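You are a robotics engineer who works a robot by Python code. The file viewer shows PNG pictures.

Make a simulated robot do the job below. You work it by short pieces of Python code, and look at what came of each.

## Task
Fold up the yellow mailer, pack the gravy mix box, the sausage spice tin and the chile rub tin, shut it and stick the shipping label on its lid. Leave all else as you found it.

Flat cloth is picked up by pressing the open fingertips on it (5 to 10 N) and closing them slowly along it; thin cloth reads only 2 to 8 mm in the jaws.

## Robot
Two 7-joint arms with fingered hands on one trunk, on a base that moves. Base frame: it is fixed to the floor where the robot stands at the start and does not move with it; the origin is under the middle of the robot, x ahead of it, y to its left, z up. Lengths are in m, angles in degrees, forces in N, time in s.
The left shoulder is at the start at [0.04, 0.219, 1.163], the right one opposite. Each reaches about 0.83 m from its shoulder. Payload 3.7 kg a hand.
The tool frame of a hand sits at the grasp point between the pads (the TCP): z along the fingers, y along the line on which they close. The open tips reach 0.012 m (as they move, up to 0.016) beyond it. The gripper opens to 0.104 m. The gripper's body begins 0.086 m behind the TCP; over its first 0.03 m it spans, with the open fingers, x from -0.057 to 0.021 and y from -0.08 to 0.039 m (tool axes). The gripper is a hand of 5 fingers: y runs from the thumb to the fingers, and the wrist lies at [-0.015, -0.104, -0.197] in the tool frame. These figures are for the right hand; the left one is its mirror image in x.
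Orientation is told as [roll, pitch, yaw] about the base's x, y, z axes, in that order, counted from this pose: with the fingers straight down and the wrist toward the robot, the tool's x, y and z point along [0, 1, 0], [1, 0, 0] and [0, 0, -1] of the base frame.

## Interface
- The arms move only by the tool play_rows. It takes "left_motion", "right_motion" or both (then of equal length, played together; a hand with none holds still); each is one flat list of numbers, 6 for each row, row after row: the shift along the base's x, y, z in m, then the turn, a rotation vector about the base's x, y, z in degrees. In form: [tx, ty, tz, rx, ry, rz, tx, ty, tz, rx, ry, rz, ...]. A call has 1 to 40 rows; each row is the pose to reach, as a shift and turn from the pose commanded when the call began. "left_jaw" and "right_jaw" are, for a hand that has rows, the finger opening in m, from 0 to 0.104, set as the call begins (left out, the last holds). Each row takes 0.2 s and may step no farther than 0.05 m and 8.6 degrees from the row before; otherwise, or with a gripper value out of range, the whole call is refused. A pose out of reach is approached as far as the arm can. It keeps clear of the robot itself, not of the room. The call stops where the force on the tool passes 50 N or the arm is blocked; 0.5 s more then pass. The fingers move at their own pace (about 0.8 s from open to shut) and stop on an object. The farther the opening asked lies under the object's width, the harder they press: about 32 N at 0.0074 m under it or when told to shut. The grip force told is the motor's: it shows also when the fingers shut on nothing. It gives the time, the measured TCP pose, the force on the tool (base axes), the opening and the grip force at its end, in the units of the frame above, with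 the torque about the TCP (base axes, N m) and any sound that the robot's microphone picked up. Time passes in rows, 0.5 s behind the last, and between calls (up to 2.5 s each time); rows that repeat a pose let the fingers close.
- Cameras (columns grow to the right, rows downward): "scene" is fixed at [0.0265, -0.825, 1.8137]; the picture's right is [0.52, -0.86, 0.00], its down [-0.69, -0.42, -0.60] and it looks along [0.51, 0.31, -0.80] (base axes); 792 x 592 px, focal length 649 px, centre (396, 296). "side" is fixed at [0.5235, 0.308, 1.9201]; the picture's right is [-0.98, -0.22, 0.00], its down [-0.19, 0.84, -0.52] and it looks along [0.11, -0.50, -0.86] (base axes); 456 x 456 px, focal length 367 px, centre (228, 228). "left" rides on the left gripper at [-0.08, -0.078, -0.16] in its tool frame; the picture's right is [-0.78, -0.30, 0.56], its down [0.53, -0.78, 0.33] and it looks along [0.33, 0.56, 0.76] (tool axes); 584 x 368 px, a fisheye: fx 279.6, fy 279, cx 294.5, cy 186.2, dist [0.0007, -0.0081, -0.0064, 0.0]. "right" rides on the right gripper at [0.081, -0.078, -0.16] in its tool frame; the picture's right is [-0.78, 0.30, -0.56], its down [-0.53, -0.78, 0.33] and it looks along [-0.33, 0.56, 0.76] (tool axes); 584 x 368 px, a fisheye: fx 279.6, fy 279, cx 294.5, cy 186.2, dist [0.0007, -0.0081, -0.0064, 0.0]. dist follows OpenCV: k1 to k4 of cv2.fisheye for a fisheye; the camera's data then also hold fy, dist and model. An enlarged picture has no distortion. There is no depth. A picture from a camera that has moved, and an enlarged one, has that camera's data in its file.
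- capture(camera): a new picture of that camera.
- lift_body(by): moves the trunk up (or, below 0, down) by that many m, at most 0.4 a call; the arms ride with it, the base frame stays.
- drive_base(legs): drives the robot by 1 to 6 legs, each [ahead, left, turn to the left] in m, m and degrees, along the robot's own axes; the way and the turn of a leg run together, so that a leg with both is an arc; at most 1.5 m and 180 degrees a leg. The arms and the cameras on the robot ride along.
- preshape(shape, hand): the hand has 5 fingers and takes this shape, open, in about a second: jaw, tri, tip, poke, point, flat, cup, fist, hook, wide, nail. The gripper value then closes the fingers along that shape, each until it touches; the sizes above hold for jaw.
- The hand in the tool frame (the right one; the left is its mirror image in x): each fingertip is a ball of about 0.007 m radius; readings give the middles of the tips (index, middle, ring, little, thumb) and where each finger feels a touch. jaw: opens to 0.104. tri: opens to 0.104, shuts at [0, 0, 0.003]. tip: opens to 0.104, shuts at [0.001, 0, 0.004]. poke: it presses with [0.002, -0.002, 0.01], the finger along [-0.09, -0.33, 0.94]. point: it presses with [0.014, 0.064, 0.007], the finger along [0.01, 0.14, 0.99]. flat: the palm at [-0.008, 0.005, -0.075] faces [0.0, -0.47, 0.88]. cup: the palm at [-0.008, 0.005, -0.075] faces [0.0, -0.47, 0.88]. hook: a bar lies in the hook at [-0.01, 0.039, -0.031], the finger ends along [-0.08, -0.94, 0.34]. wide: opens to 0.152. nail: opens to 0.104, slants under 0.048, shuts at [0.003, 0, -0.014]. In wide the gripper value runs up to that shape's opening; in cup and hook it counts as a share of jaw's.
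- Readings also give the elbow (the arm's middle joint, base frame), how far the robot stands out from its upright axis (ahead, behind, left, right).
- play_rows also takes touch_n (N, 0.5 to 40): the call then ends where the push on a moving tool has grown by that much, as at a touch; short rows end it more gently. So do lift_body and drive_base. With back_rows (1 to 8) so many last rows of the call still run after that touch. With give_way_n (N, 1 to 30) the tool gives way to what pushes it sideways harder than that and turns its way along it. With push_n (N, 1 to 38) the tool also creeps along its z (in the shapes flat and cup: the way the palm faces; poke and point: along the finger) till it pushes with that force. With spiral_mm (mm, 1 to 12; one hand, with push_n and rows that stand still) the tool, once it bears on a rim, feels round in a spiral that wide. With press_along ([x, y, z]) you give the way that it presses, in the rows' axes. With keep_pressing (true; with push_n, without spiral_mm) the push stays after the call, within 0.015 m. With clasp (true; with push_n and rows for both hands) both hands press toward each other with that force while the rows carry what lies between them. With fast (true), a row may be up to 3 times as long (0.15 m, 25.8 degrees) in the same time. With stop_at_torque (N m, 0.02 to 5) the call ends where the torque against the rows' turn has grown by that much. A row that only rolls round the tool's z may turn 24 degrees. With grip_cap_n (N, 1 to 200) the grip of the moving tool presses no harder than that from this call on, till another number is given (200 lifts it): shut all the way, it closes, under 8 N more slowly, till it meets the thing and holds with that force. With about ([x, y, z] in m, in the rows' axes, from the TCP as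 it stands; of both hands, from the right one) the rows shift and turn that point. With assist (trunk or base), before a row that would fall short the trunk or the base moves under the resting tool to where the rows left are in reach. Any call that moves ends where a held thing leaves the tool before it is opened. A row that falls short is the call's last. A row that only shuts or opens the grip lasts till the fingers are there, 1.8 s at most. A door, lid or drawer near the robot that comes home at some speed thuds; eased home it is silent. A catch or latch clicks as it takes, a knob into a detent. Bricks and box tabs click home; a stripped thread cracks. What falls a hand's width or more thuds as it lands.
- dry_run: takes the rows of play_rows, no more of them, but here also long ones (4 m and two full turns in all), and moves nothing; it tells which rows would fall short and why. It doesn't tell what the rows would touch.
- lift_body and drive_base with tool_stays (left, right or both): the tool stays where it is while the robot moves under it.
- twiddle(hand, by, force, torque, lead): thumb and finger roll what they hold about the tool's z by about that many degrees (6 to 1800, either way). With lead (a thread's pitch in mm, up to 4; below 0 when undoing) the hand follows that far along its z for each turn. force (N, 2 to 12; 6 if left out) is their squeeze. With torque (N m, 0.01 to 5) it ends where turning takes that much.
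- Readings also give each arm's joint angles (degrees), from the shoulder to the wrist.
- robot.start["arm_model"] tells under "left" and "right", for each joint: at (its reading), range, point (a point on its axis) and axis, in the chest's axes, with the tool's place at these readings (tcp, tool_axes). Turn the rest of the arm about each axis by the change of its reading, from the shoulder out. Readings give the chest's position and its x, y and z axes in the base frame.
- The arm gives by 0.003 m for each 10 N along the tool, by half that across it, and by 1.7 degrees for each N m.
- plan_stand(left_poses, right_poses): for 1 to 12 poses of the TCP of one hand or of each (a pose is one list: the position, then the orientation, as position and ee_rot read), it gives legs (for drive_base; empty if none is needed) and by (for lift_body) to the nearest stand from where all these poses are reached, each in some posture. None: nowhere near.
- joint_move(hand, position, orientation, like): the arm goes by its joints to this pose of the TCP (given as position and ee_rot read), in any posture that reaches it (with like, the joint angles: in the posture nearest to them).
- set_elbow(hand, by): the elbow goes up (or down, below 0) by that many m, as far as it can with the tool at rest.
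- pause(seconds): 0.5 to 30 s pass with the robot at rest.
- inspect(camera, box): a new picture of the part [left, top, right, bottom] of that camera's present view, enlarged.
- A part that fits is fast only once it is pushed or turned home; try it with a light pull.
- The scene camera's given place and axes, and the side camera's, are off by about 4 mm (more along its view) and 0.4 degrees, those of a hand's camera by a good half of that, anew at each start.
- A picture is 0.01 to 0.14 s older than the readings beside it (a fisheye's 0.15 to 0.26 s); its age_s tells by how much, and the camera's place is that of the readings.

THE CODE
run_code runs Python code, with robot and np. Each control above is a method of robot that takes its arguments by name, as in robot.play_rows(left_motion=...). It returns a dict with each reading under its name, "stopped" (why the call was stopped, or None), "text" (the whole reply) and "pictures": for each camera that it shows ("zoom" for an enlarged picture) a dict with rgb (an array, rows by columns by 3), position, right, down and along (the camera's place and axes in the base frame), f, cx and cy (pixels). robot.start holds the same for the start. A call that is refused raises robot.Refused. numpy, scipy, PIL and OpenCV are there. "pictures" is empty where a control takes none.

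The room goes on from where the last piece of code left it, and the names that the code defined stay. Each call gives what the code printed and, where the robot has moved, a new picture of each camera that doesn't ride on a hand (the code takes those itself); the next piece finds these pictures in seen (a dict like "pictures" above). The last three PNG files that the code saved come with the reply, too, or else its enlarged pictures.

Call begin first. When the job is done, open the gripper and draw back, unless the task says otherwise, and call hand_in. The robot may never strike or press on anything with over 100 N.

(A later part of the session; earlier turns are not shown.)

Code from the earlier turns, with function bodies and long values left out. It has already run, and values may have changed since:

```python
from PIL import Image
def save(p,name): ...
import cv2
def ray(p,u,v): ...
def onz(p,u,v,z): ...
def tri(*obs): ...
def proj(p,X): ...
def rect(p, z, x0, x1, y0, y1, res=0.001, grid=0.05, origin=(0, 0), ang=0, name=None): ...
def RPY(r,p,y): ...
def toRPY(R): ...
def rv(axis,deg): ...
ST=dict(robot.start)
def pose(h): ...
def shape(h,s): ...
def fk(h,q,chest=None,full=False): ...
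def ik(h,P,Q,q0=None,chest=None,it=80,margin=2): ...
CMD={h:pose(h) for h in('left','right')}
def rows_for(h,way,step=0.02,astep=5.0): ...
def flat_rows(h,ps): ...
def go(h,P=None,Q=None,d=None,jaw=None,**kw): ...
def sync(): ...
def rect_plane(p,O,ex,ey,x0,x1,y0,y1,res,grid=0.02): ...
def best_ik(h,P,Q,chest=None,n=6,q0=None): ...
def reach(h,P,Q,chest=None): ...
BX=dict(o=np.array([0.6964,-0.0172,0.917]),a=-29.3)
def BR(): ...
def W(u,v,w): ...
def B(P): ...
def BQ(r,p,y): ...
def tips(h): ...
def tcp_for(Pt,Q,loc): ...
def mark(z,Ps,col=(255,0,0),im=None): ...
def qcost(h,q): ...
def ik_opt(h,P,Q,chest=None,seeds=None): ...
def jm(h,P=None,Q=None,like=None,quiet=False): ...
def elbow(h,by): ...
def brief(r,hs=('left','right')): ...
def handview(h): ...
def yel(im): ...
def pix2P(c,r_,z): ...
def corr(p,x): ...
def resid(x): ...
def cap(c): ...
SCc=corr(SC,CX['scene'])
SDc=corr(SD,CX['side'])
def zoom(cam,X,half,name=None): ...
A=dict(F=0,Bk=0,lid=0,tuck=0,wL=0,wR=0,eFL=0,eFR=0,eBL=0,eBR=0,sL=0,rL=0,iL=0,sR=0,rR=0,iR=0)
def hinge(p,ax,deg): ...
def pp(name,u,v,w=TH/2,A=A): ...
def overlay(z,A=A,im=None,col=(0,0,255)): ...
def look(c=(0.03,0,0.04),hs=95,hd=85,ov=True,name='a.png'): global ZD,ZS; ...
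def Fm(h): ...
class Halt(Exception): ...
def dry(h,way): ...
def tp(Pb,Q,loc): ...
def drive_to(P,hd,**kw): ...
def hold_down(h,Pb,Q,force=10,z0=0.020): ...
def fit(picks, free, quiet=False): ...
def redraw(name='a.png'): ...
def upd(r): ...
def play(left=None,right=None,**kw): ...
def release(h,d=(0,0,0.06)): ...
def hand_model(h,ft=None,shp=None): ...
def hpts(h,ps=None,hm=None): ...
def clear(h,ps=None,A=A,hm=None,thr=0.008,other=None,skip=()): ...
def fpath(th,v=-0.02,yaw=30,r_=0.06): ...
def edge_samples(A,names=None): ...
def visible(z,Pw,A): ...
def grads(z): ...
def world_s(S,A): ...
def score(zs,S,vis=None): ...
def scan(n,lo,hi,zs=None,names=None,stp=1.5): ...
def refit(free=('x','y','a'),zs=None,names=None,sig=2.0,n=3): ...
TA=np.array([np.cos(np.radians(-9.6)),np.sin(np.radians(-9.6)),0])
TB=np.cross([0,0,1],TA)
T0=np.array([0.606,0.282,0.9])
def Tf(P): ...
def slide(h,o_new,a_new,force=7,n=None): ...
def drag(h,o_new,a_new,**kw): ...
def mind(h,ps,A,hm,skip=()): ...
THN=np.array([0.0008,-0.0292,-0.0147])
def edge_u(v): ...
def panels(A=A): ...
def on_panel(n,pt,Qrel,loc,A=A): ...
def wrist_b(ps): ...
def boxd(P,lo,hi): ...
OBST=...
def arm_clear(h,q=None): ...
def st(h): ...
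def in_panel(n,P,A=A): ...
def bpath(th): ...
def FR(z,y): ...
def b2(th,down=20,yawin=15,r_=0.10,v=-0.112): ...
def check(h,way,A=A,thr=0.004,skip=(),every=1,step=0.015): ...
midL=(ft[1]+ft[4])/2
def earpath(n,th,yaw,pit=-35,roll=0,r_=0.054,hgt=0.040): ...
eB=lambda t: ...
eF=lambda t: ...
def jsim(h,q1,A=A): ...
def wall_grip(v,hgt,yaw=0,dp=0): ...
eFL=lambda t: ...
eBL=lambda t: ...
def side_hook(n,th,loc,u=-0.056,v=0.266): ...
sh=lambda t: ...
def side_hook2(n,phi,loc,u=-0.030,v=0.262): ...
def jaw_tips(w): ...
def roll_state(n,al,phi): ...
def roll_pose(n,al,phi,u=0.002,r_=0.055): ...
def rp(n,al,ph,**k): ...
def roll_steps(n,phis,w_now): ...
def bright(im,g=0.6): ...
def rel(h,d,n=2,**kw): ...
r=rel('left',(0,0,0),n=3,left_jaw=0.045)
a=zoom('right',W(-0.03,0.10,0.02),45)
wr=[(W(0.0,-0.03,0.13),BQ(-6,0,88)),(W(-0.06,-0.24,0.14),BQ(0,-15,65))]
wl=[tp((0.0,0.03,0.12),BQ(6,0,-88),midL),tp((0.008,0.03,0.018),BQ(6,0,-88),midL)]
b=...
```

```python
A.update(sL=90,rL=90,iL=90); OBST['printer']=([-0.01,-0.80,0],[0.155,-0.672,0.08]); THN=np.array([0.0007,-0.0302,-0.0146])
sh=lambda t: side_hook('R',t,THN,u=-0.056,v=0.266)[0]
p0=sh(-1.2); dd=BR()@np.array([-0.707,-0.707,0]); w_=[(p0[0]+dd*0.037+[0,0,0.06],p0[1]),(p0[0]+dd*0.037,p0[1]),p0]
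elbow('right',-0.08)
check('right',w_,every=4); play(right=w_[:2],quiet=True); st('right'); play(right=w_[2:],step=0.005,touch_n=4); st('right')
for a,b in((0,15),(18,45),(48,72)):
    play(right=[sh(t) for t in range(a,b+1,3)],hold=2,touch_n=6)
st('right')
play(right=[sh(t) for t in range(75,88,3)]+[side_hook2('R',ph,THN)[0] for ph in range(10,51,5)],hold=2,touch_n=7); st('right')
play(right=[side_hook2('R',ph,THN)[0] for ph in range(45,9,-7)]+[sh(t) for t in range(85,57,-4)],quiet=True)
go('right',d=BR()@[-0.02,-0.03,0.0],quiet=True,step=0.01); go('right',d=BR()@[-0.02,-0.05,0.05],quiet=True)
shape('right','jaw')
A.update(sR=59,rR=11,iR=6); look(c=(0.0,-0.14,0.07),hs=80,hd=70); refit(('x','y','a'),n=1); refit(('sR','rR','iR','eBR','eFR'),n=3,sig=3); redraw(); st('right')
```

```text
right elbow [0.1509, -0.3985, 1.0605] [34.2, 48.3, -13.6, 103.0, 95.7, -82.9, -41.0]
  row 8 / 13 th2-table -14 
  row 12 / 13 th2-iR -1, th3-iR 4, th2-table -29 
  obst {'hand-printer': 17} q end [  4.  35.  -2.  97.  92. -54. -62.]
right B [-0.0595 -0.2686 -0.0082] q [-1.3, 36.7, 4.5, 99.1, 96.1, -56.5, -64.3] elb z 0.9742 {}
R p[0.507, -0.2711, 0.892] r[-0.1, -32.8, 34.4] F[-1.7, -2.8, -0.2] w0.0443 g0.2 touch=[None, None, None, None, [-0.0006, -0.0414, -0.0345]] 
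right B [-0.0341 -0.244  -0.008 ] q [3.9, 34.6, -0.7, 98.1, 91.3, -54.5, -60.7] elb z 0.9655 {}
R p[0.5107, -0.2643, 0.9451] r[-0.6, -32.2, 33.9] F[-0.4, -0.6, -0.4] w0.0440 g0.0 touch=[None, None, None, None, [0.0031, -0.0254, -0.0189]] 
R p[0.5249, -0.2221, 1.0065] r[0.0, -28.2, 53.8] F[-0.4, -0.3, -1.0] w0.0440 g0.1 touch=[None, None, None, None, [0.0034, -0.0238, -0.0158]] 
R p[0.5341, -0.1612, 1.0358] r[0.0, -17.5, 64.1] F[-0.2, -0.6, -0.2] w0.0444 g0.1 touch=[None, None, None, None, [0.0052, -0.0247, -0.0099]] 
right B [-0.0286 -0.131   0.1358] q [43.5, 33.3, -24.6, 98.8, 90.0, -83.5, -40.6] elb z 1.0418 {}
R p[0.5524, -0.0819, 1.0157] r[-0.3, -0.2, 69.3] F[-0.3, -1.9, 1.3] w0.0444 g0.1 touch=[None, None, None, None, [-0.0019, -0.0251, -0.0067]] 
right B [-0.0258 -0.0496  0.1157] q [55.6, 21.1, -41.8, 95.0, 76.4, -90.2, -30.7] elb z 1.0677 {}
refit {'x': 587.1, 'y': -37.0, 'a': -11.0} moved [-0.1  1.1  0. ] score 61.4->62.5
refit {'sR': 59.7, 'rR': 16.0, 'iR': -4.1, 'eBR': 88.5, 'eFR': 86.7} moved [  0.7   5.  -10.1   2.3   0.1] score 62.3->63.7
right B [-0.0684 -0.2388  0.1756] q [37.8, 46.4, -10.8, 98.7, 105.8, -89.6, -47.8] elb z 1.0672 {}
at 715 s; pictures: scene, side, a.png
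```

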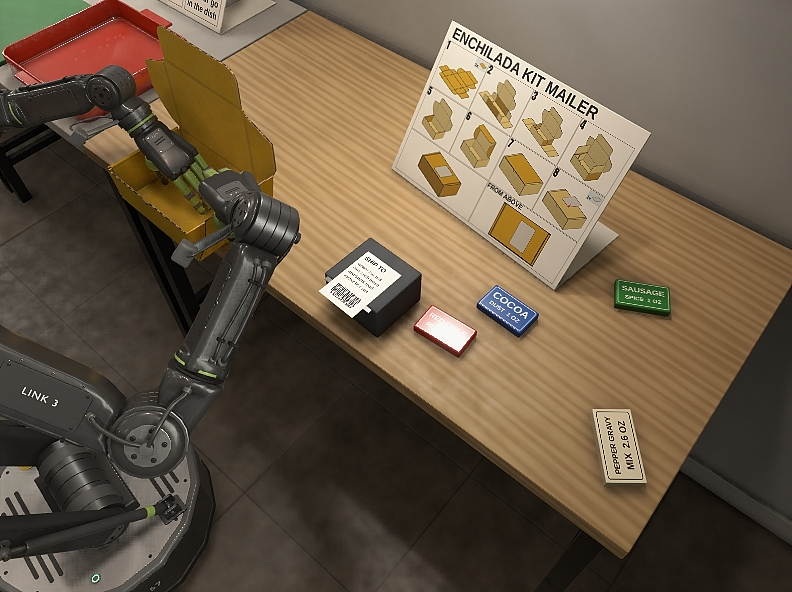

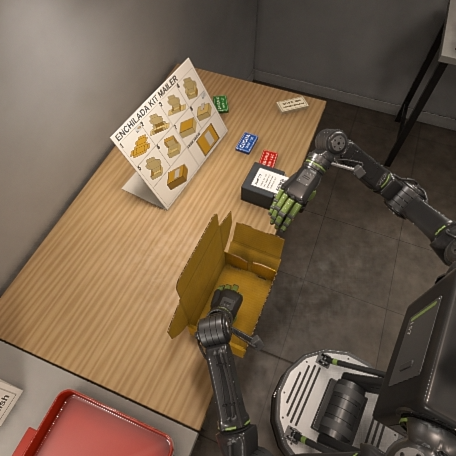

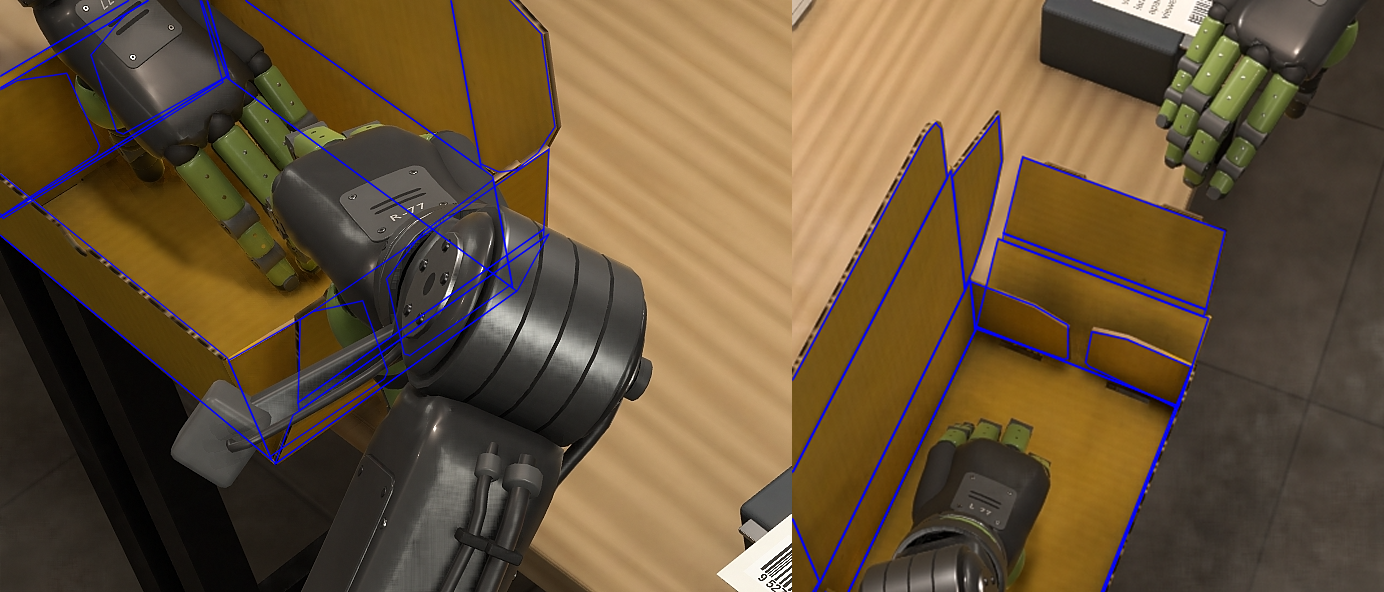

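```python
release('left',(0,0,0.016)); play(left=[tp((0.008,0.0385,0.018),BQ(6,0,-88),midL)],quiet=True,step=0.005); go('left',push_n=22,keep_pressing=True,press_along=[0,0,-1],hold=8,quiet=True)
go('right',jaw=0.063,hold=3,quiet=True)
for ph in (110,130,140): ps,w,A2,ft=roll_pose('R',90,ph); print(ph,clear('right',ps,A2,hand_model('right',ft,'jaw'),thr=0.003))
p0=rp('R',59,14)[0]; w_=[(p0[0]+BR()@[-0.02,-0.04,0.03],p0[1]),(p0[0]+BR()@[0,-0.025,0],p0[1])]
check('right',w_); play(right=w_,quiet=True); st('right')
play(right=[rp('R',al,ph)[0] for al,ph in((59,14),(65,18),(72,23),(80,28),(90,35),(90,45),(90,55),(90,65),(90,75),(90,85))],hold=2,touch_n=7); st('right')
wn=roll_steps('R',[92,100,110,120,130,140,150,157],0.063)
A.update(roll_state('R',90,155))
a=zoom('left',W(-0.03,-0.10,0.03),60); b=zoom('side',W(0,-0.10,0.04),42)
Image.fromarray(np.hstack([bright(a['rgb']),bright(cv2.resize(b['rgb'],(584,584)))])).save('a.png')
```

```text
110 th3-eFR 0, th3-sR 1, mid3-iR 0, idx3-iR 1, mid2-other:mid1 22
130 th3-eFR 0, th3-sR 1, mid3-iR 0, idx3-iR 1, mid2-other:mid1 13
140 th3-eFR -1, th3-sR 1, mid3-iR 0, idx3-iR 1, mid2-other:mid1 14
  obst {'hand-printer': 49} q end [  50.   34.  -19.   60.  107. -104.  -79.]
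right B [-0.0077 -0.2513  0.1173] q [49.7, 34.0, -18.3, 61.5, 107.0, -103.9, -78.1] elb z 1.0668 {}
R p[0.5597, -0.1314, 0.9857] r[0.3, -25.1, 79.2] F[-0.3, -0.8, 0.8] w0.0642 g0.0 touch=[None, [-0.0108, 0.0388, 0.0127], None, None, [0.0003, -0.0316, 0.0061]] 
right B [-0.0089 -0.0979  0.0857] q [44.3, 23.7, -26.7, 78.9, 96.8, -88.2, -64.8] elb z 1.0306 {}
92 R p[0.5604, -0.1305, 0.9807] r[-0.3, -23.7, 79.3] F[1.1, -1.0, 2.5] w0.0649 g0.1 touch=[None, [-0.0086, 0.0398, 0.0125], None, None, [0.0005, -0.0339, 0.0064]] 
100 R p[0.5611, -0.1294, 0.9757] r[-0.2, -18.7, 79.2] F[-0.9, -0.2, 1.0] w0.0639 g0.0 touch=[None, [-0.0101, 0.0377, 0.012], None, None, [0.0004, -0.0324, 0.0054]] 
110 R p[0.5594, -0.1377, 0.9704] r[-0.3, -15.7, 79.0] F[-1.6, -6.5, -0.2] w0.0409 g10.4 touch=[[0.008, 0.0233, 0.0108], None, None, None, [-0.0005, -0.0225, 0.0046]]  | stopped in row 3 (right hand): the force on the tool changed by as much as was asked
Traceback (most recent call last):
  File "code103", line 8, in <module>
    wn=roll_steps('R',[92,100,110,120,130,140,150,157],0.063)
  File "code94", line 7, in roll_steps
    print(ph,end=' '); r=play(**{h:[ps]},step=0.006,hold=1,touch_n=8,**kw)
                         ~~~~^^^^^^^^^^^^^^^^^^^^^^^^^^^^^^^^^^^^^^^^^^^^^
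  File "code34", line 4, in play
    r=_play(left=left,right=right,**kw)
  File "code25", line 21, in play
    if (bad or r['stopped']) and not ok: raise Halt()
                                         ^^^^^^^^^^^^
Halt
at 737 s; pictures: scene, side
```

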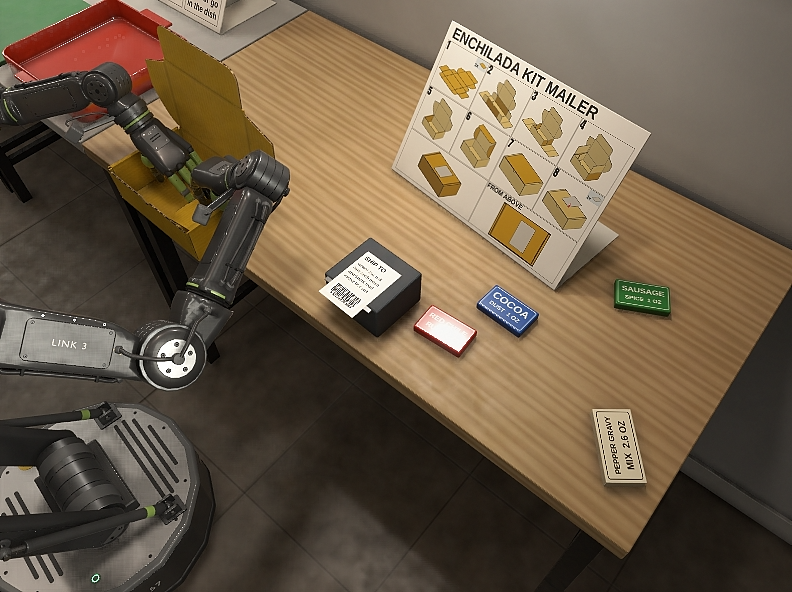

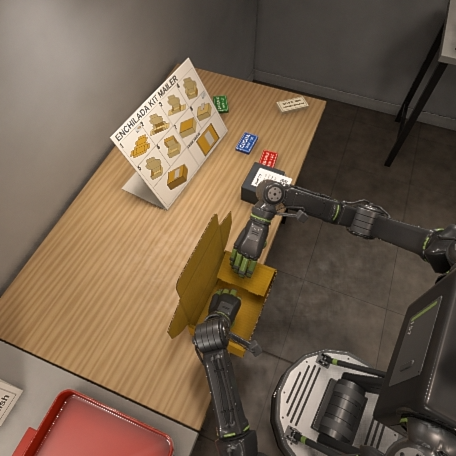

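```python
upd(robot.pause(seconds=0.5)); brief(ST,['right']); print([B(t) for t in tips('right')])
A.update(roll_state('R',90,115)); look(c=(0.0,-0.10,0.05),hs=55,hd=45); refit(('x','y','a'),n=1); refit(('sR','rR','iR'),n=3,sig=4); redraw()
```

```text
R p[0.5601, -0.1335, 0.9714] r[-0.5, -15.9, 79.1] F[-0.5, -1.1, 2.2] w0.0489 g0.8 touch=[None, [-0.0091, 0.0296, 0.0118], None, None, [-0.0004, -0.0278, 0.0047]] 
[array([-0.0146, -0.069 ,  0.0764]), array([ 0.0021, -0.0693,  0.0758]), array([ 0.0185, -0.0754,  0.0788]), array([ 0.0344, -0.0755,  0.0903]), array([-0.0079, -0.1315,  0.0594])]
refit {'x': 587.2, 'y': -37.4, 'a': -11.0} moved [ 0.1 -0.4  0.2] score 28.0->28.3
refit {'sR': 90.1, 'rR': 101.7, 'iR': 3.2} moved [  0.1  39.2 -49.3] score 28.2->30.0
at 740 s; pictures: scene, side, a.png
```

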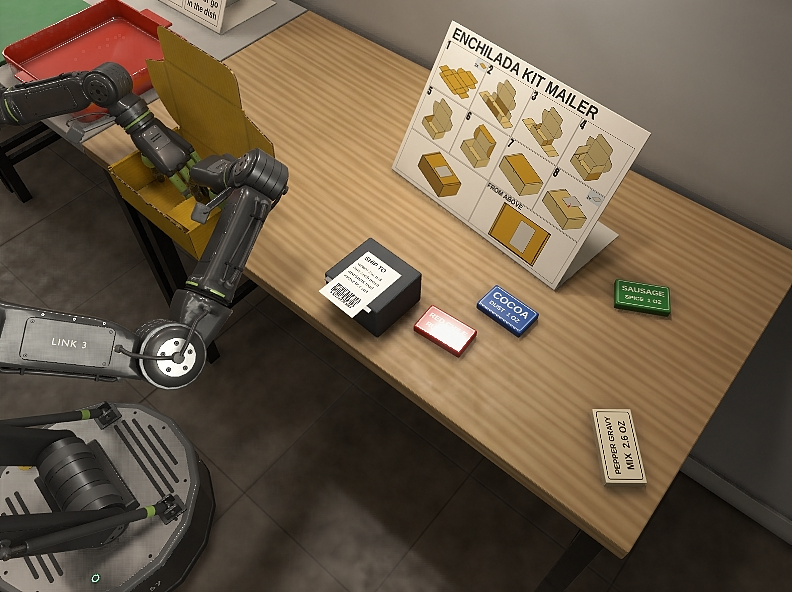

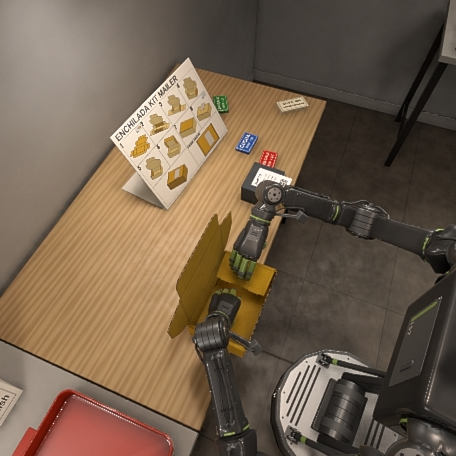

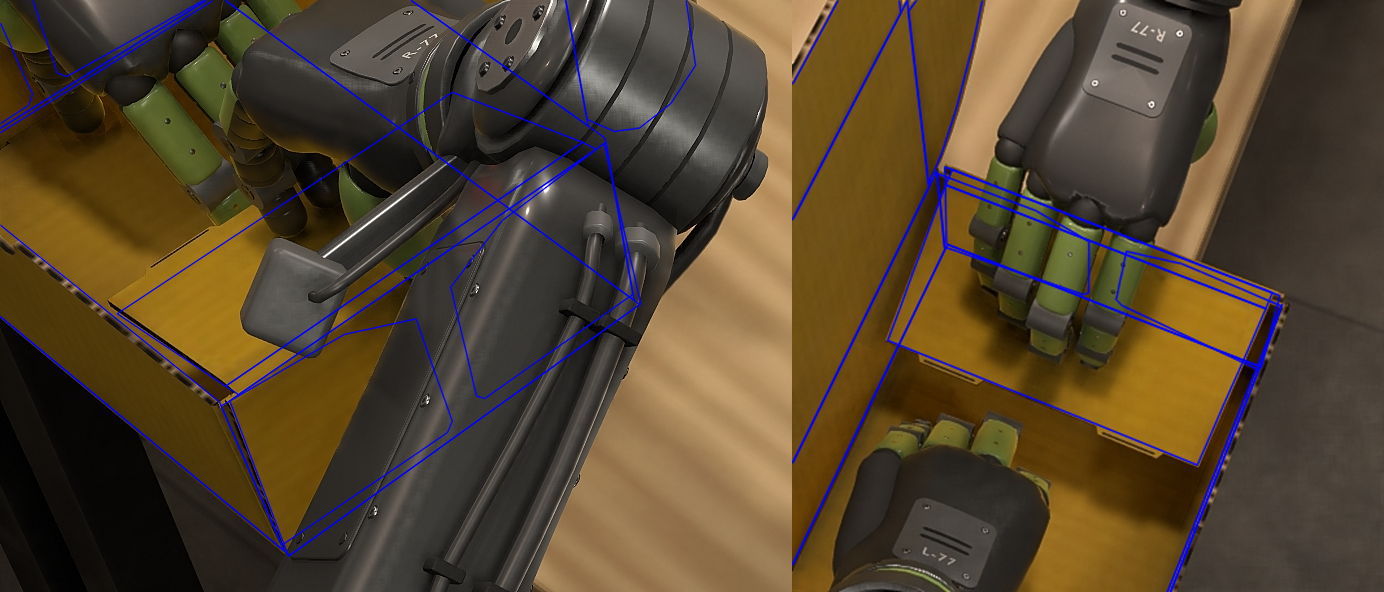

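```python
CMD['right']=pose('right')
def roll2(ph,w=None,dv=0.0,dz=0.0,cap=4):
    ps,w0,A2,ft=roll_pose('R',90,ph); kw={} if w is None else dict(right_jaw=w,grip_cap_n=cap)
    print(ph,end=' '); r=play(right=[(ps[0]+BR()@[0,dv,dz],ps[1])],step=0.005,hold=2,touch_n=8,ok=True,**kw); print('     tips',[B(t) for t in tips('right')[[1,4]]]); return r
for ph,w in((112,0.055),(122,None),(132,0.048),(142,0.042),(152,0.035)):
    r=roll2(ph,w,dv=-0.001)
    if r['stopped']: break
```

```text
112 R p[0.5607, -0.131, 0.9686] r[0.4, -12.5, 78.8] F[0.5, -0.5, 1.1] w0.0550 g0.0 touch=[None, [-0.0127, 0.0337, 0.012], None, None, [-0.0001, -0.029, 0.0042]] 
     tips [array([ 0.0024, -0.0624,  0.0723]), array([-0.0087, -0.1318,  0.0581])]
122 R p[0.56, -0.1321, 0.9623] r[0.3, -6.8, 79.1] F[-0.4, 0.5, 1.5] w0.0549 g0.0 touch=[None, [-0.0143, 0.034, 0.012], None, None, None] 
     tips [array([ 0.0017, -0.0633,  0.0626]), array([-0.009 , -0.1339,  0.0553])]
132 R p[0.5592, -0.1328, 0.9562] r[0.3, -1.5, 79.0] F[0.0, 0.0, 1.8] w0.0464 g1.0 touch=[[0.0052, 0.0262, 0.0095], [-0.0123, 0.0311, 0.0124], None, None, [-0.0002, -0.0252, 0.0032]] 
     tips [array([ 0.0015, -0.0673,  0.0526]), array([-0.0097, -0.1308,  0.0524])]
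142 R p[0.5609, -0.1371, 0.9496] r[0.0, 1.6, 79.0] F[-0.7, -0.3, 2.9] w0.0407 g1.3 touch=[[0.0068, 0.0227, 0.0088], [-0.013, 0.0274, 0.0109], None, None, [-0.001, -0.022, 0.0029]] 
     tips [array([ 0.0048, -0.0737,  0.0452]), array([-0.0067, -0.1318,  0.0468])]
152 R p[0.5587, -0.1404, 0.9431] r[0.3, 2.9, 78.9] F[-0.7, -0.4, 3.4] w0.0357 g2.6 touch=[[0.0051, 0.0197, 0.0069], [-0.0118, 0.0204, 0.008], None, None, [-0.0011, -0.0181, 0.0019]] 
     tips [array([ 0.0026, -0.0817,  0.038 ]), array([-0.0083, -0.1317,  0.0412])]
at 749 s; pictures: scene, side
```

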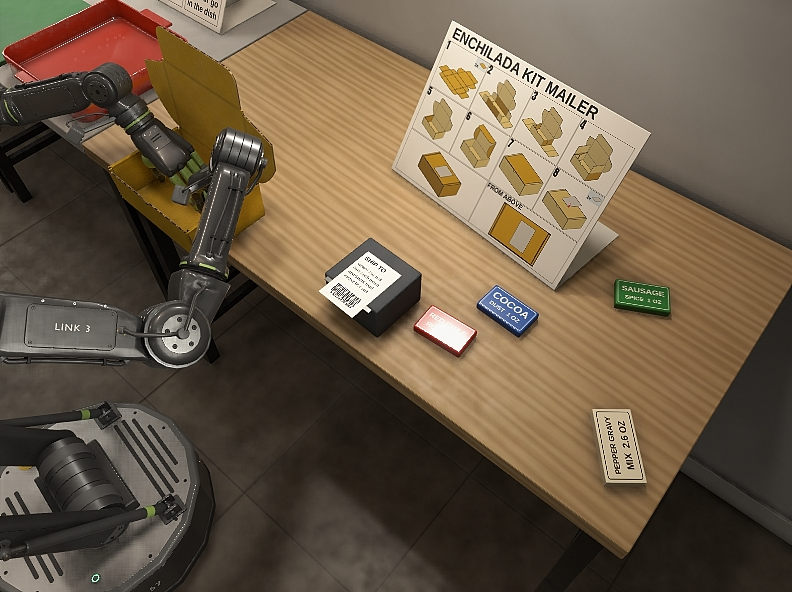

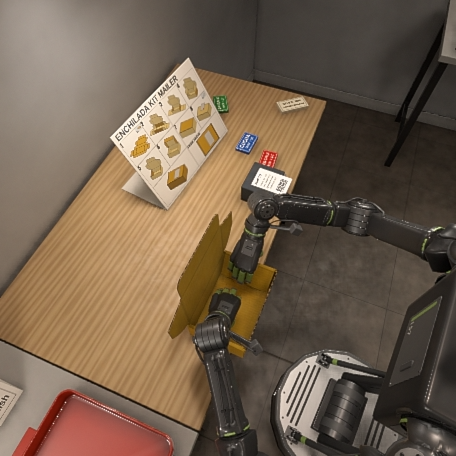

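```python
for dv,dz,w,cp in((-0.004,-0.004,0.027,6),(-0.003,0,0.020,12),(-0.002,0.002,0.013,20),(-0.002,0.002,0.003,25)):
    r=rel('right',(0,dv,dz),n=3,right_jaw=w,grip_cap_n=cp)
for k in range(4):
    if ST['right_gripper_width']<0.0105: break
    r=rel('right',(0,0,0.002),n=2)
    if ST['right_contact_force'][2]<-7: break
print([B(t) for t in tips('right')[[1,4]]])
a=zoom('left',W(-0.03,-0.10,0.02),50); Image.fromarray(bright(a['rgb'])).save('a.png')
```

```text
R p[0.5573, -0.144, 0.9383] r[0.2, 3.0, 79.0] F[-0.5, -1.4, 1.6] w0.0285 g6.1 touch=[[0.0061, 0.0158, 0.0057], [-0.0106, 0.0164, 0.0057], None, None, [0.0004, -0.0137, 0.002]] 
R p[0.5578, -0.1454, 0.9391] r[0.2, 3.0, 79.0] F[0.2, -2.1, 1.1] w0.0228 g11.9 touch=[[0.0059, 0.0131, 0.0052], [-0.0107, 0.0128, 0.0053], [-0.027, 0.0122, 0.0027], None, [0.0002, -0.0115, 0.0023]] 
R p[0.5573, -0.1477, 0.9391] r[0.3, 2.8, 79.0] F[3.0, 1.3, -0.8] w0.0200 g20.1 touch=[[0.0059, 0.0122, 0.0051], [-0.012, 0.0129, 0.0064], [-0.027, 0.0113, 0.0019], None, [0.0, -0.0104, 0.0015]] 
R p[0.5561, -0.1503, 0.9387] r[0.4, 2.9, 79.0] F[-0.9, -2.6, -2.8] w0.0151 g24.8 touch=[[0.0064, 0.0087, 0.0037], [-0.011, 0.0089, 0.0044], [-0.026, 0.0086, 0.0003], None, [0.0005, -0.0079, 0.0013]] 
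R p[0.5564, -0.1521, 0.9413] r[0.3, 3.0, 78.9] F[-0.1, -3.7, -3.8] w0.0090 g25.0 touch=[[0.006, 0.0051, 0.0026], [-0.0108, 0.0053, 0.0021], [-0.027, 0.0049, -0.0005], None, [0.0003, -0.0047, 0.001]] 
[array([ 0.0021, -0.1084,  0.0386]), array([-0.009 , -0.1271,  0.0403])]
at 758 s; pictures: scene, side, a.png
```

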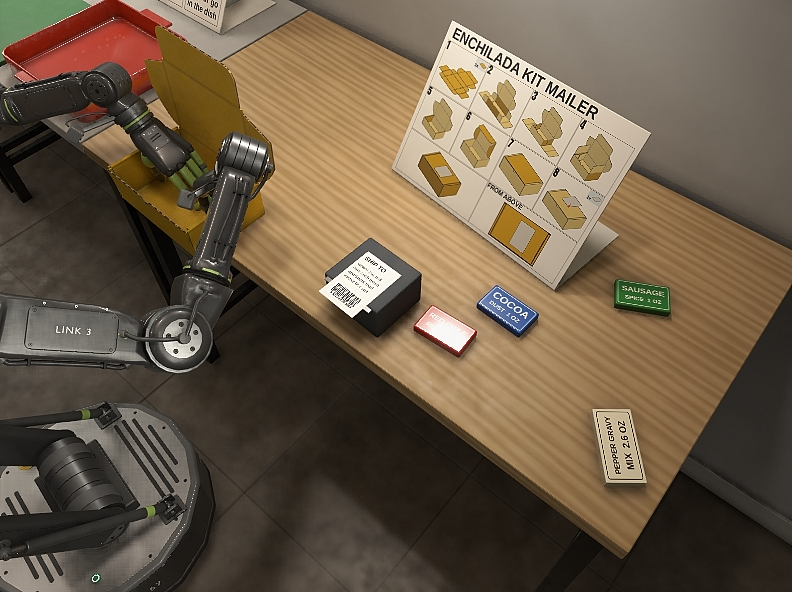

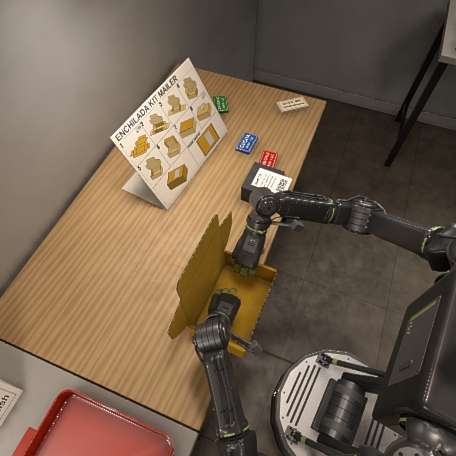

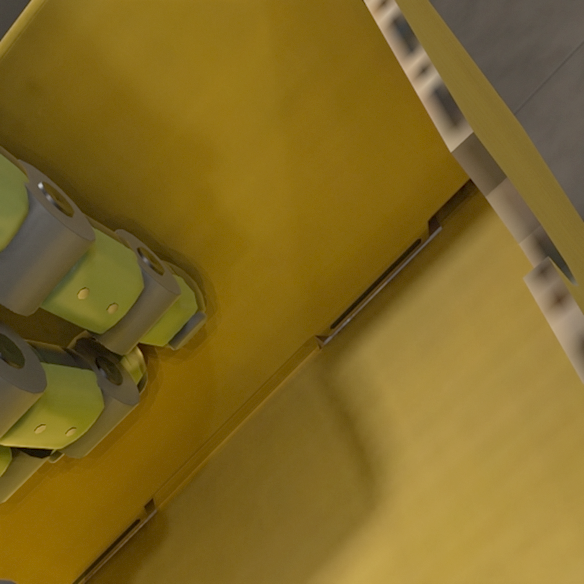

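```python
for k in range(5):
    r=rel('right',(0,-0.0003,-0.003),n=2)
    if ST['right_contact_force'][2]>11 or 'click' in r['text']: break
r=rel('right',(0,0,0.005),n=2)
r=rel('right',(0,0,0),n=3,right_jaw=0.045,grip_cap_n=200); r=upd(robot.pause(seconds=1)); brief(r,['right'])
a=zoom('left',W(-0.03,-0.10,0.02),50); Image.fromarray(bright(a['rgb'])).save('a.png')
```

```text
R p[0.5569, -0.1516, 0.9406] r[0.3, 2.9, 79.1] F[-1.2, -4.3, -0.2] w0.0055 g10.3 touch=[[0.0055, 0.0029, 0.0035], [-0.0108, 0.0028, 0.0033], None, [-0.043, 0.0022, -0.0119], [0.0003, -0.006, 0.0031]]  | heard: click, click
R p[0.5551, -0.1503, 0.9426] r[0.3, 3.0, 79.0] F[1.2, -3.7, -1.5] w0.0046 g9.5 touch=[[0.0058, 0.0033, 0.0039], [-0.0091, 0.0033, 0.0027], [-0.0271, 0.0029, 0.0], [-0.0429, 0.0021, -0.0115], [0.0, -0.0055, 0.0023]] 
R p[0.5558, -0.149, 0.9475] r[0.2, 3.0, 79.0] F[0.1, 0.5, -0.1] w0.0448 g0.0  | heard: click, click
R p[0.5558, -0.1493, 0.9473] r[0.2, 3.0, 79.0] F[-0.3, 0.1, -0.2] w0.0448 g0.0
at 767 s; pictures: scene, side, a.png
```

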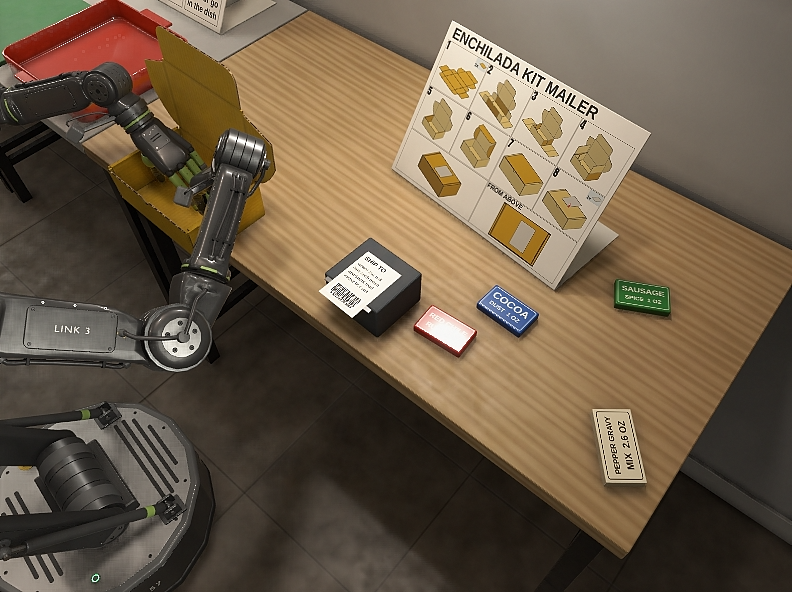

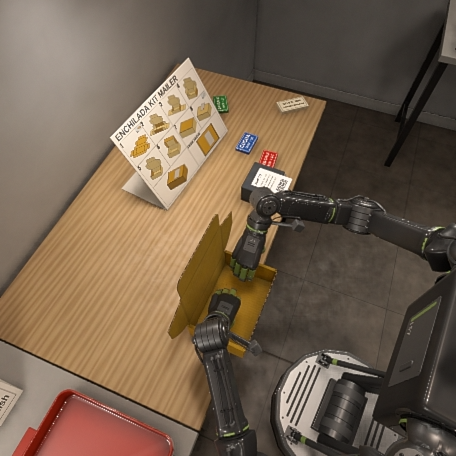

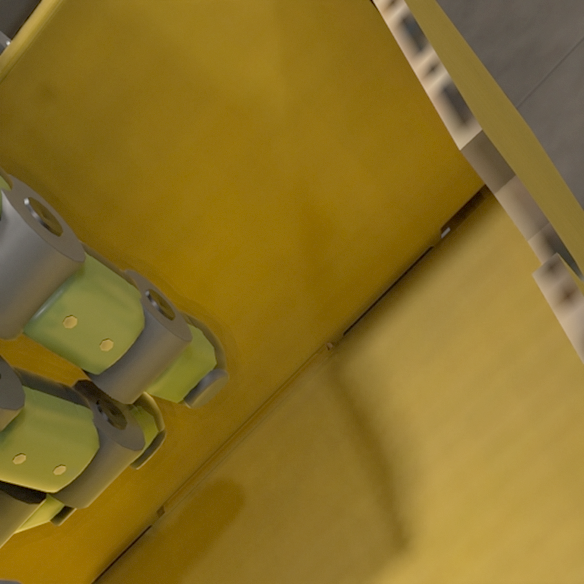

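```python
A.update(sR=90,rR=90,iR=90); sync()
release('left',(0,0,0.02)); wl=[(W(0.0,0.03,0.115),BQ(0,0,-90))]; play(left=wl,quiet=True)
go('left',jaw=0.04,hold=2,quiet=True); play(left=[(W(-0.008,0.1175,0.115),BQ(0,0,-90)),(W(-0.008,0.1175,0.055),BQ(0,0,-90))],quiet=True)
play(right=[(W(-0.008,-0.1175,0.055),BQ(0,0,90))],quiet=True)
play(left=[CMD['left']],right=[CMD['right']],left_jaw=0.003,right_jaw=0.003,grip_cap_n=6,hold=6)
def drag2(o_new,a_new,**kw):
    rel_={h:(B(CMD[h][0]),BR().T@CMD[h][1]) for h in CMD}; o0,a0=BX['o'].copy(),BX['a']; way={h:[] for h in CMD}
    n=max(3,int(np.ceil(max(np.linalg.norm(o_new-o0)/0.006,abs(a_new-a0)/1.5))))
    for s in np.arange(1,n+1)/n:
        BX['o']=o0+(o_new-o0)*s;BX['a']=a0+(a_new-a0)*s
        for h in CMD: way[h].append((W(*rel_[h][0]),BR()@rel_[h][1]))
    return play(left=way['left'],right=way['right'],step=0.03,**kw)
drag2(T0+0.105*TA-0.315*TB,-9.6)
play(left=[CMD['left']],right=[CMD['right']],left_jaw=0.045,right_jaw=0.045,grip_cap_n=200,hold=4)
play(left=[(W(-0.01,0.1175,0.12),CMD['left'][1]),(W(-0.12,0.24,0.16),BQ(0,-10,-65))],right=[(W(-0.01,-0.1175,0.12),CMD['right'][1]),(W(-0.12,-0.24,0.16),BQ(0,-10,65))],quiet=True); st('left'); st('right')
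look(c=(0.0,0.0,0.09),hs=100,hd=85); refit(('x','y','a'),n=3); refit(('F','Bk','lid'),n=2); look(c=(0.0,0.0,0.05),hs=75,hd=62,ov=False); print(Tf(BX['o']))
```

```text
L p[0.6016, 0.0826, 0.9529] r[-0.3, -0.2, -101.2] F[-1.3, -2.6, 0.0] w0.0067 g6.0 touch=[[-0.0065, 0.0033, 0.004], [0.0107, 0.0023, 0.0036], [0.0279, 0.0041, 0.0003], [0.0428, 0.0048, -0.0124], [-0.0004, -0.0062, 0.0028]] R p[0.5578, -0.1503, 0.9538] r[0.1, 0.0, 79.3] F[1.3, 2.7, -0.3] w0.0096 g6.2 touch=[[0.0061, 0.0065, 0.0036], [-0.0109, 0.0058, 0.0041], [-0.0271, 0.006, 0.0004], [-0.0426, 0.0059, -0.0126], [0.0001, -0.0032, 0.0026]] 
L p[0.6679, 0.0733, 0.9532] r[-0.4, -0.2, -100.1] F[0.1, -2.9, 0.0] w0.0042 g5.7 touch=[[-0.0061, 0.0043, 0.0053], [0.0112, 0.0038, 0.0042], [0.0268, 0.0034, 0.0008], [0.0431, 0.0028, -0.0114], [0.0005, -0.0058, 0.0036]] R p[0.6294, -0.1595, 0.9555] r[0.1, 0.0, 80.7] F[-0.2, 2.5, 0.3] w0.0085 g6.2 touch=[[0.006, 0.0071, 0.0042], [-0.011, 0.0064, 0.0043], [-0.0282, 0.0056, 0.0006], [-0.042, 0.0055, -0.0117], [0.0, -0.0031, 0.0023]] 
L p[0.669, 0.074, 0.9535] r[-0.1, -0.2, -99.8] F[0.5, -0.6, -0.7] w0.0433 g0.0 R p[0.6291, -0.1613, 0.9557] r[0.1, -0.1, 80.4] F[0.3, 0.4, 0.6] w0.0446 g0.1 
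left B [-0.1207  0.2404  0.1609] q [23.2, 69.8, -9.6, 119.8, 98.6, -68.2, -23.8] elb z 1.1327 {}
right B [-0.1192 -0.2402  0.1593] q [43.0, 45.1, -17.4, 100.5, 91.8, -89.9, -37.4] elb z 1.0764 {}
refit {'x': 656.2, 'y': -41.5, 'a': -10.1} moved [-0.8  4.6 -1.5] score 86.3->108.2
refit {'F': 86.0, 'Bk': 87.4, 'lid': 0.2} moved [-2.  -0.2  0.4] score 108.1->109.4
[ 0.1034 -0.3106  0.    ]
at 790 s; pictures: scene, side, a.png
```

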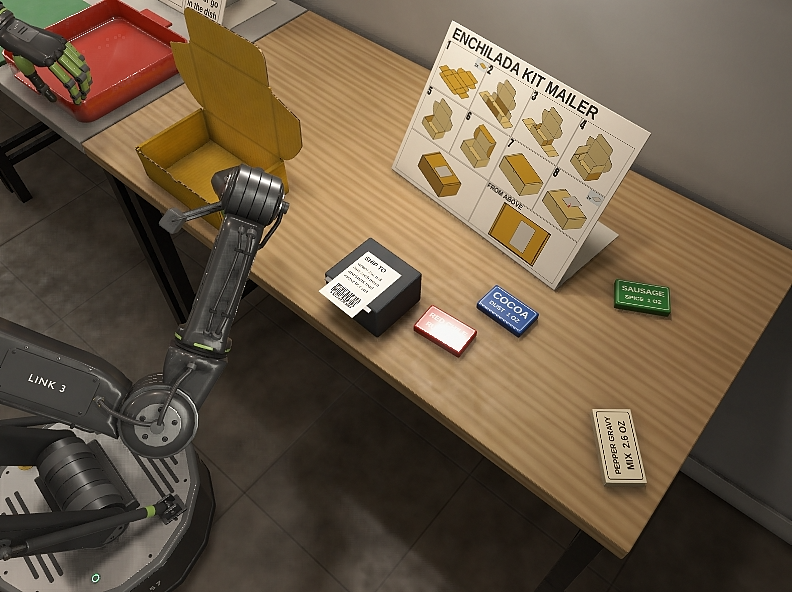

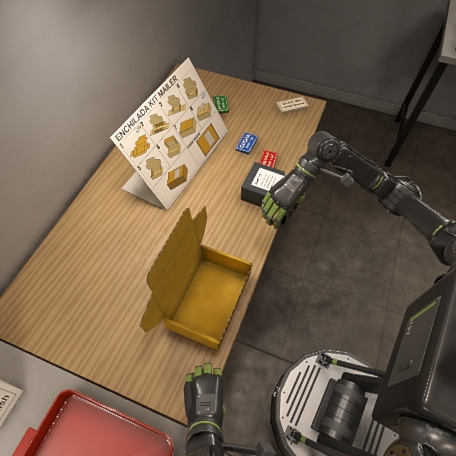

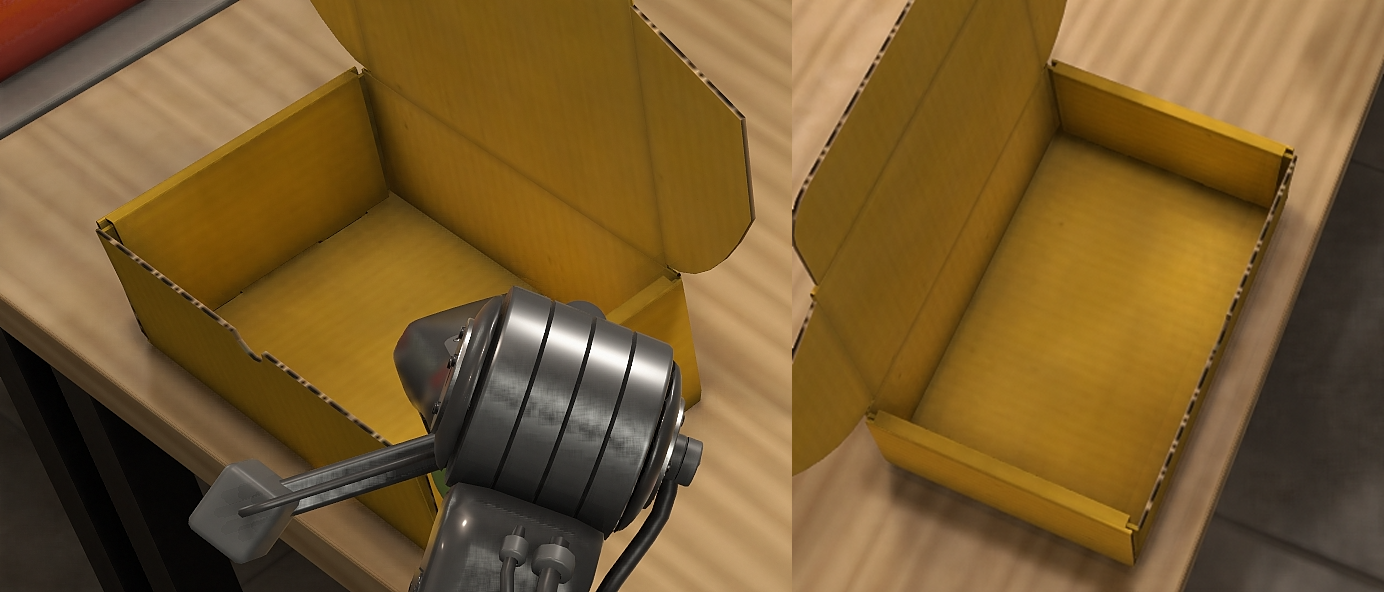

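```python
ITZ={}
ims=[]
for nm,uv in(('gravy',(619,446)),('saus',(643,296)),('chile',(445,329))):
    c=onz(SCc,*uv,0.915); a=zoom('scene',c,50); b=zoom('side',c,38); ITZ[nm]=(a,b)
    ims.append(np.vstack([a['rgb'][66:526,166:626],np.pad(b['rgb'],((2,2),(2,2),(0,0)))]))
Image.fromarray(np.hstack(ims)).save('a.png')
```

```text
at 790 s; pictures: a.png
```

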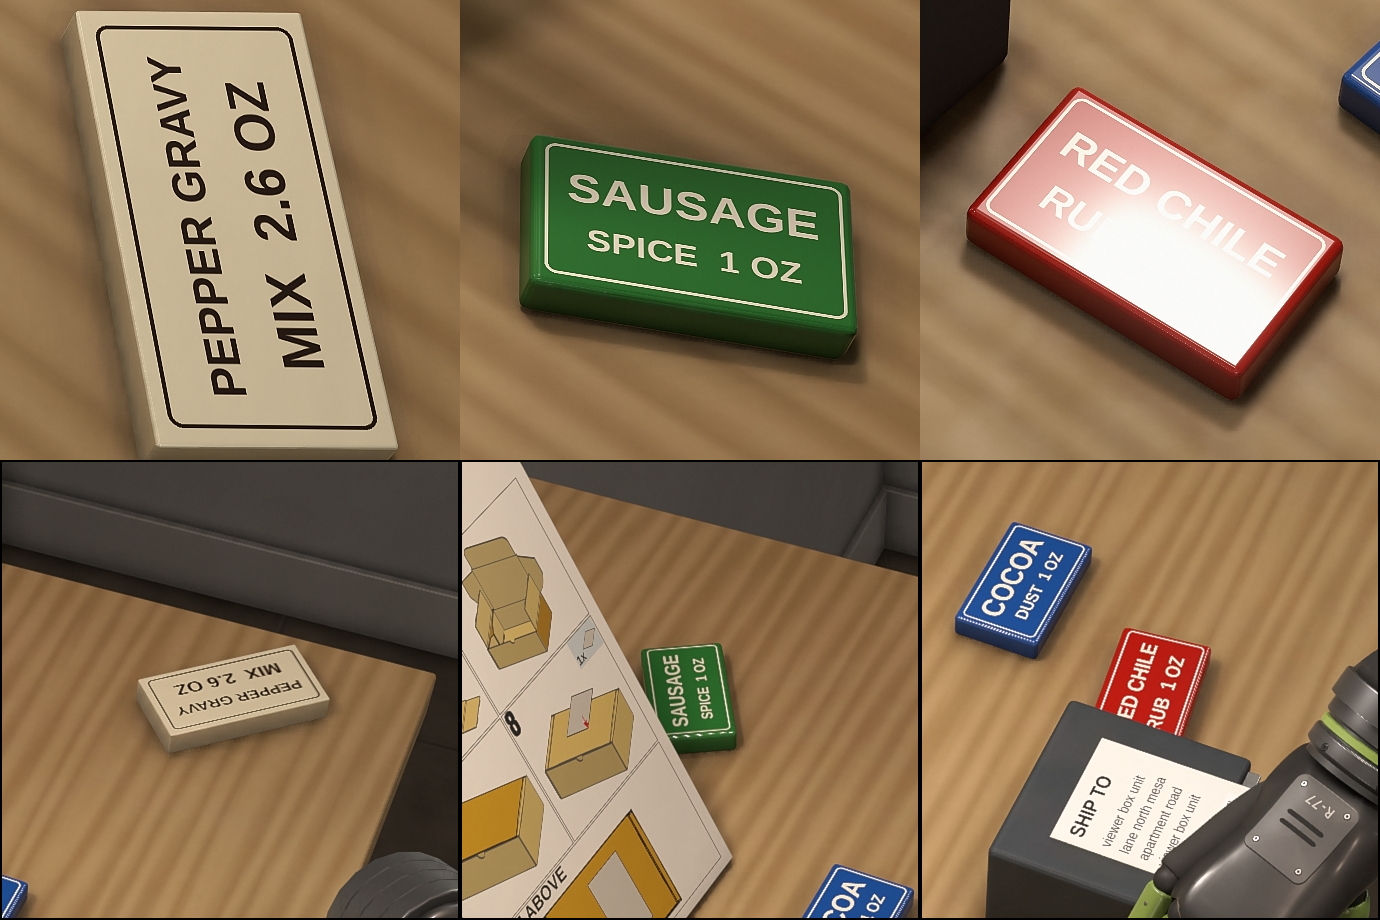

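```python
def S_(k,x,y): return (x-460*k+166,y+66)
def D_(k,x,y): return (x-460*k-2,y-462)
a,b=ITZ['gravy']
for s,d in(((78,11),(166,738)),((300,13),(137,680)),((398,449),(295,645)),((156,447),(329,698))): print('gravy',*tri((a,*S_(0,*s)),(b,*D_(0,*d))))
print(' bottom',tri((a,*S_(0,63,38)),(b,*D_(0,169,753))))
a,b=ITZ['saus']
for s,d in(((535,278),(737,735)),((856,330),(722,644)),((850,182),(641,648))): print('saus',*tri((a,*S_(1,*s)),(b,*D_(1,*d))))
a,b=ITZ['chile']
for s,d in(((1238,375),(1212,646)),((1340,240),(1125,627))): print('chile',*tri((a,*S_(2,*s)),(b,*D_(2,*d))))
def rect_fit(z,pts,h):
    P=np.array([onz(z,*p,h) for p in pts]); c=P.mean(0); e1=(P[1]-P[0]+P[2]-P[3])/2; e2=(P[3]-P[0]+P[2]-P[1])/2
    return c,np.linalg.norm(e1),np.linalg.norm(e2),np.degrees(np.arctan2(e1[1],e1[0])),np.degrees(np.arctan2(e2[1],e2[0]))
print(rect_fit(ITZ['gravy'][0],[S_(0,*p) for p in((78,11),(300,13),(398,449),(156,447))],0.921))
print(rect_fit(ITZ['saus'][0],[S_(1,*p) for p in((535,278),(534,134),(850,182),(856,330))],0.919))
print(rect_fit(ITZ['chile'][0],[S_(2,*p) for p in((969,210),(1077,85),(1342,238),(1238,377))],0.919))
print('card',onz(SCc,392,168,0.9),onz(SCc,556,289,0.9),onz(SCc,619,234,0.9),tri((SCc,650,132),(SDc,190,58)))
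```

```text
gravy [ 0.5669 -0.8557  0.9132] [0.0004, 0.0004]
gravy [ 0.5939 -0.9045  0.9158] [0.0003, 0.0003]
gravy [ 0.4945 -0.9618  0.9165] [0.0, 0.0]
gravy [ 0.4658 -0.9125  0.9171] [0.0007, 0.0007]
 bottom (array([ 0.5638, -0.8552,  0.902 ]), [0.0001, 0.0001])
saus [ 0.7727 -0.8185  0.9154] [0.0009, 0.0009]
saus [ 0.8016 -0.9028  0.9164] [0.0006, 0.0006]
saus [ 0.8538 -0.886   0.9164] [0.0002, 0.0002]
chile [ 0.5473 -0.6369  0.9168] [0.0001, 0.0001]
chile [ 0.6013 -0.6409  0.9164] [0.0002, 0.0002]
(array([ 0.5268, -0.908 ,  0.921 ]), np.float64(0.05681330457011251), np.float64(0.11363209472774811), np.float64(-59.602636396248094), np.float64(-149.95332567091324))
(array([ 0.8107, -0.8521,  0.919 ]), np.float64(0.0534437952353328), np.float64(0.08956955767831704), np.float64(19.13905606290322), np.float64(-70.54957171652566))
(array([ 0.5773, -0.5953,  0.919 ]), np.float64(0.05394672265044931), np.float64(0.08906889984348315), np.float64(-4.756092735232044), np.float64(-95.63565598116591))
card [ 0.8776 -0.3122  0.9   ] [ 0.7615 -0.7176  0.9   ] [ 0.9427 -0.7688  0.9   ] (array([ 0.8918, -0.756 ,  1.1684]), [0.0014, 0.0014])
at 790 s; pictures: none, as the robot has not moved
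```

```python
IT={'gravy':rect_fit(ITZ['gravy'][0],[S_(0,*p) for p in((78,11),(300,13),(398,449),(156,447))],0.916),
'saus':rect_fit(ITZ['saus'][0],[S_(1,*p) for p in((535,278),(534,134),(850,182),(856,330))],0.9163),
'chile':rect_fit(ITZ['chile'][0],[S_(2,*p) for p in((969,210),(1077,85),(1342,238),(1238,377))],0.9163)}
for k,v in IT.items(): print(k,v[0],np.round(v[1:],4),Tf(v[0]))
print('cocoa',[onz(SCc,*uv,0.916) for uv in((477,305),(497,285),(539,314),(520,334))])
print('other table foot',onz(SDc,387,166,0),'its top',onz(SDc,443,55,0.9),'wall',onz(SDc,330,108,0),onz(SDc,400,122,0),'right leg',onz(SCc,560,585,0.3),onz(SCc,590,545,0.8))
def chest_at(P,hd): return (np.array([P[0],P[1],1.229]),rv([0,0,1],hd))
for nm,a_,b_,hd in(('gravy',-0.42,-0.95,-20),('saus',-0.37,-0.85,10),('chile',-0.45,-0.62,-10)):
    P=T0+a_*TA+b_*TB; c,_,_,yw,_=IT[nm]; print(nm,P[:2],[ (lambda b: None if b is None else b[1].round())(ik_opt('right',[c[0],c[1],z],RPY(0,0,yw),chest_at(P,hd))) for z in(0.9145,1.03)])
```

```text
gravy [ 0.5297 -0.9085  0.916 ] [   0.0571    0.1143  -59.6026 -149.9533] [ 0.1233 -1.1865  0.016 ]
saus [ 0.8131 -0.8522  0.9163] [  0.0536   0.0898  19.1391 -70.5496] [ 0.3933 -1.0838  0.0163]
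chile [ 0.5789 -0.5946  0.9163] [  0.0541   0.0893  -4.7561 -95.6357] [ 0.1195 -0.8688  0.0163]
cocoa [array([ 0.6482, -0.618 ,  0.916 ]), array([ 0.7041, -0.6286,  0.916 ]), array([ 0.685 , -0.7153,  0.916 ]), array([ 0.632 , -0.7046,  0.916 ])]
other table foot [-0.1715 -1.5384  0.    ] its top [-0.0956 -1.3994  0.9   ] wall [ 0.2506 -2.0343  0.    ] [-0.2665 -1.9931  0.    ] right leg [ 0.4985 -0.9655  0.3   ] [ 0.4182 -0.9363  0.8   ]
gravy [ 0.0335 -0.5847] [array([ 78.,  23., -94.,  83.,  44., -88., 105.]), array([ 102.,   23., -108.,   87.,   66.,  -87.,  106.])]
saus [ 0.0994 -0.4944] [array([ 57.,  27.,  12.,  37.,  28., -69., -41.]), array([ 65.,  29.,  10.,  45.,  25., -83., -35.])]
chile [ 0.0589 -0.2543] [array([ 30.,  12.,  -2.,  93.,  15., -85.,  -1.]), array([ 54.,  41., -37.,  97.,  45., -86.,  28.])]
at 790 s; pictures: none, as the robot has not moved
```

```python
HOME=(np.array(ST['robot x, y, heading'][:2]),ST['robot x, y, heading'][2])
play(left=[(W(-0.16,0.26,0.17),BQ(0,-10,-55))],quiet=True); st('left')
drive_to([0.05,-0.42],-17); drive_to([0.09,-0.56],-32); st('left'); st('right'); print(pose('left')[0],pose('right')[0])
go('right',jaw=0.08,hold=2,quiet=True)
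def item_pose(nm,z,yaw=None):
    c,_,_,yw,_=IT[nm]; Q=RPY(0,0,yw if yaw is None else yaw); return (np.array([c[0],c[1],z])-Q@[-0.003,0,0],Q)
w_=[item_pose('gravy',1.02)]; check('right',w_); dry('right',w_+[item_pose('gravy',0.9145)])
```

```text
left B [-0.1619  0.2615  0.1703] q [-8.8, 71.1, 24.9, 130.5, 95.8, -67.5, -13.9] elb z 1.131 {}
base [0.0451, -0.4272, -17.2] boxframe [-0.5339 -0.4869] None [0.0481, -0.4324, 1.2267]
base [0.0941, -0.5578, -31.6] boxframe [-0.4628 -0.6069] None [0.0931, -0.5599, 1.2256]
left B [-0.0266 -0.4846  0.1714] q [-8.7, 71.2, 24.7, 130.4, 96.0, -67.6, -14.1] elb z 1.1333 {}
right B [-0.112  -0.9866  0.1579] q [43.2, 45.1, -17.5, 100.5, 91.8, -90.0, -37.3] elb z 1.074 {}
[ 0.545  -0.514   1.0714] [ 0.3728 -0.9932  1.0579]
  obst {} q end [  61.    9.  -51.   90.   16. -113.   71.]
every row is in reach
right fingertips at the last pose, as now bent (base frame): [[0.564, -0.943, 0.911], [0.548, -0.953, 0.911], [0.534, -0.962, 0.915], [0.521, -0.97, 0.93], [0.509, -0.865, 0.912]]
at 798 s; pictures: scene, side
```

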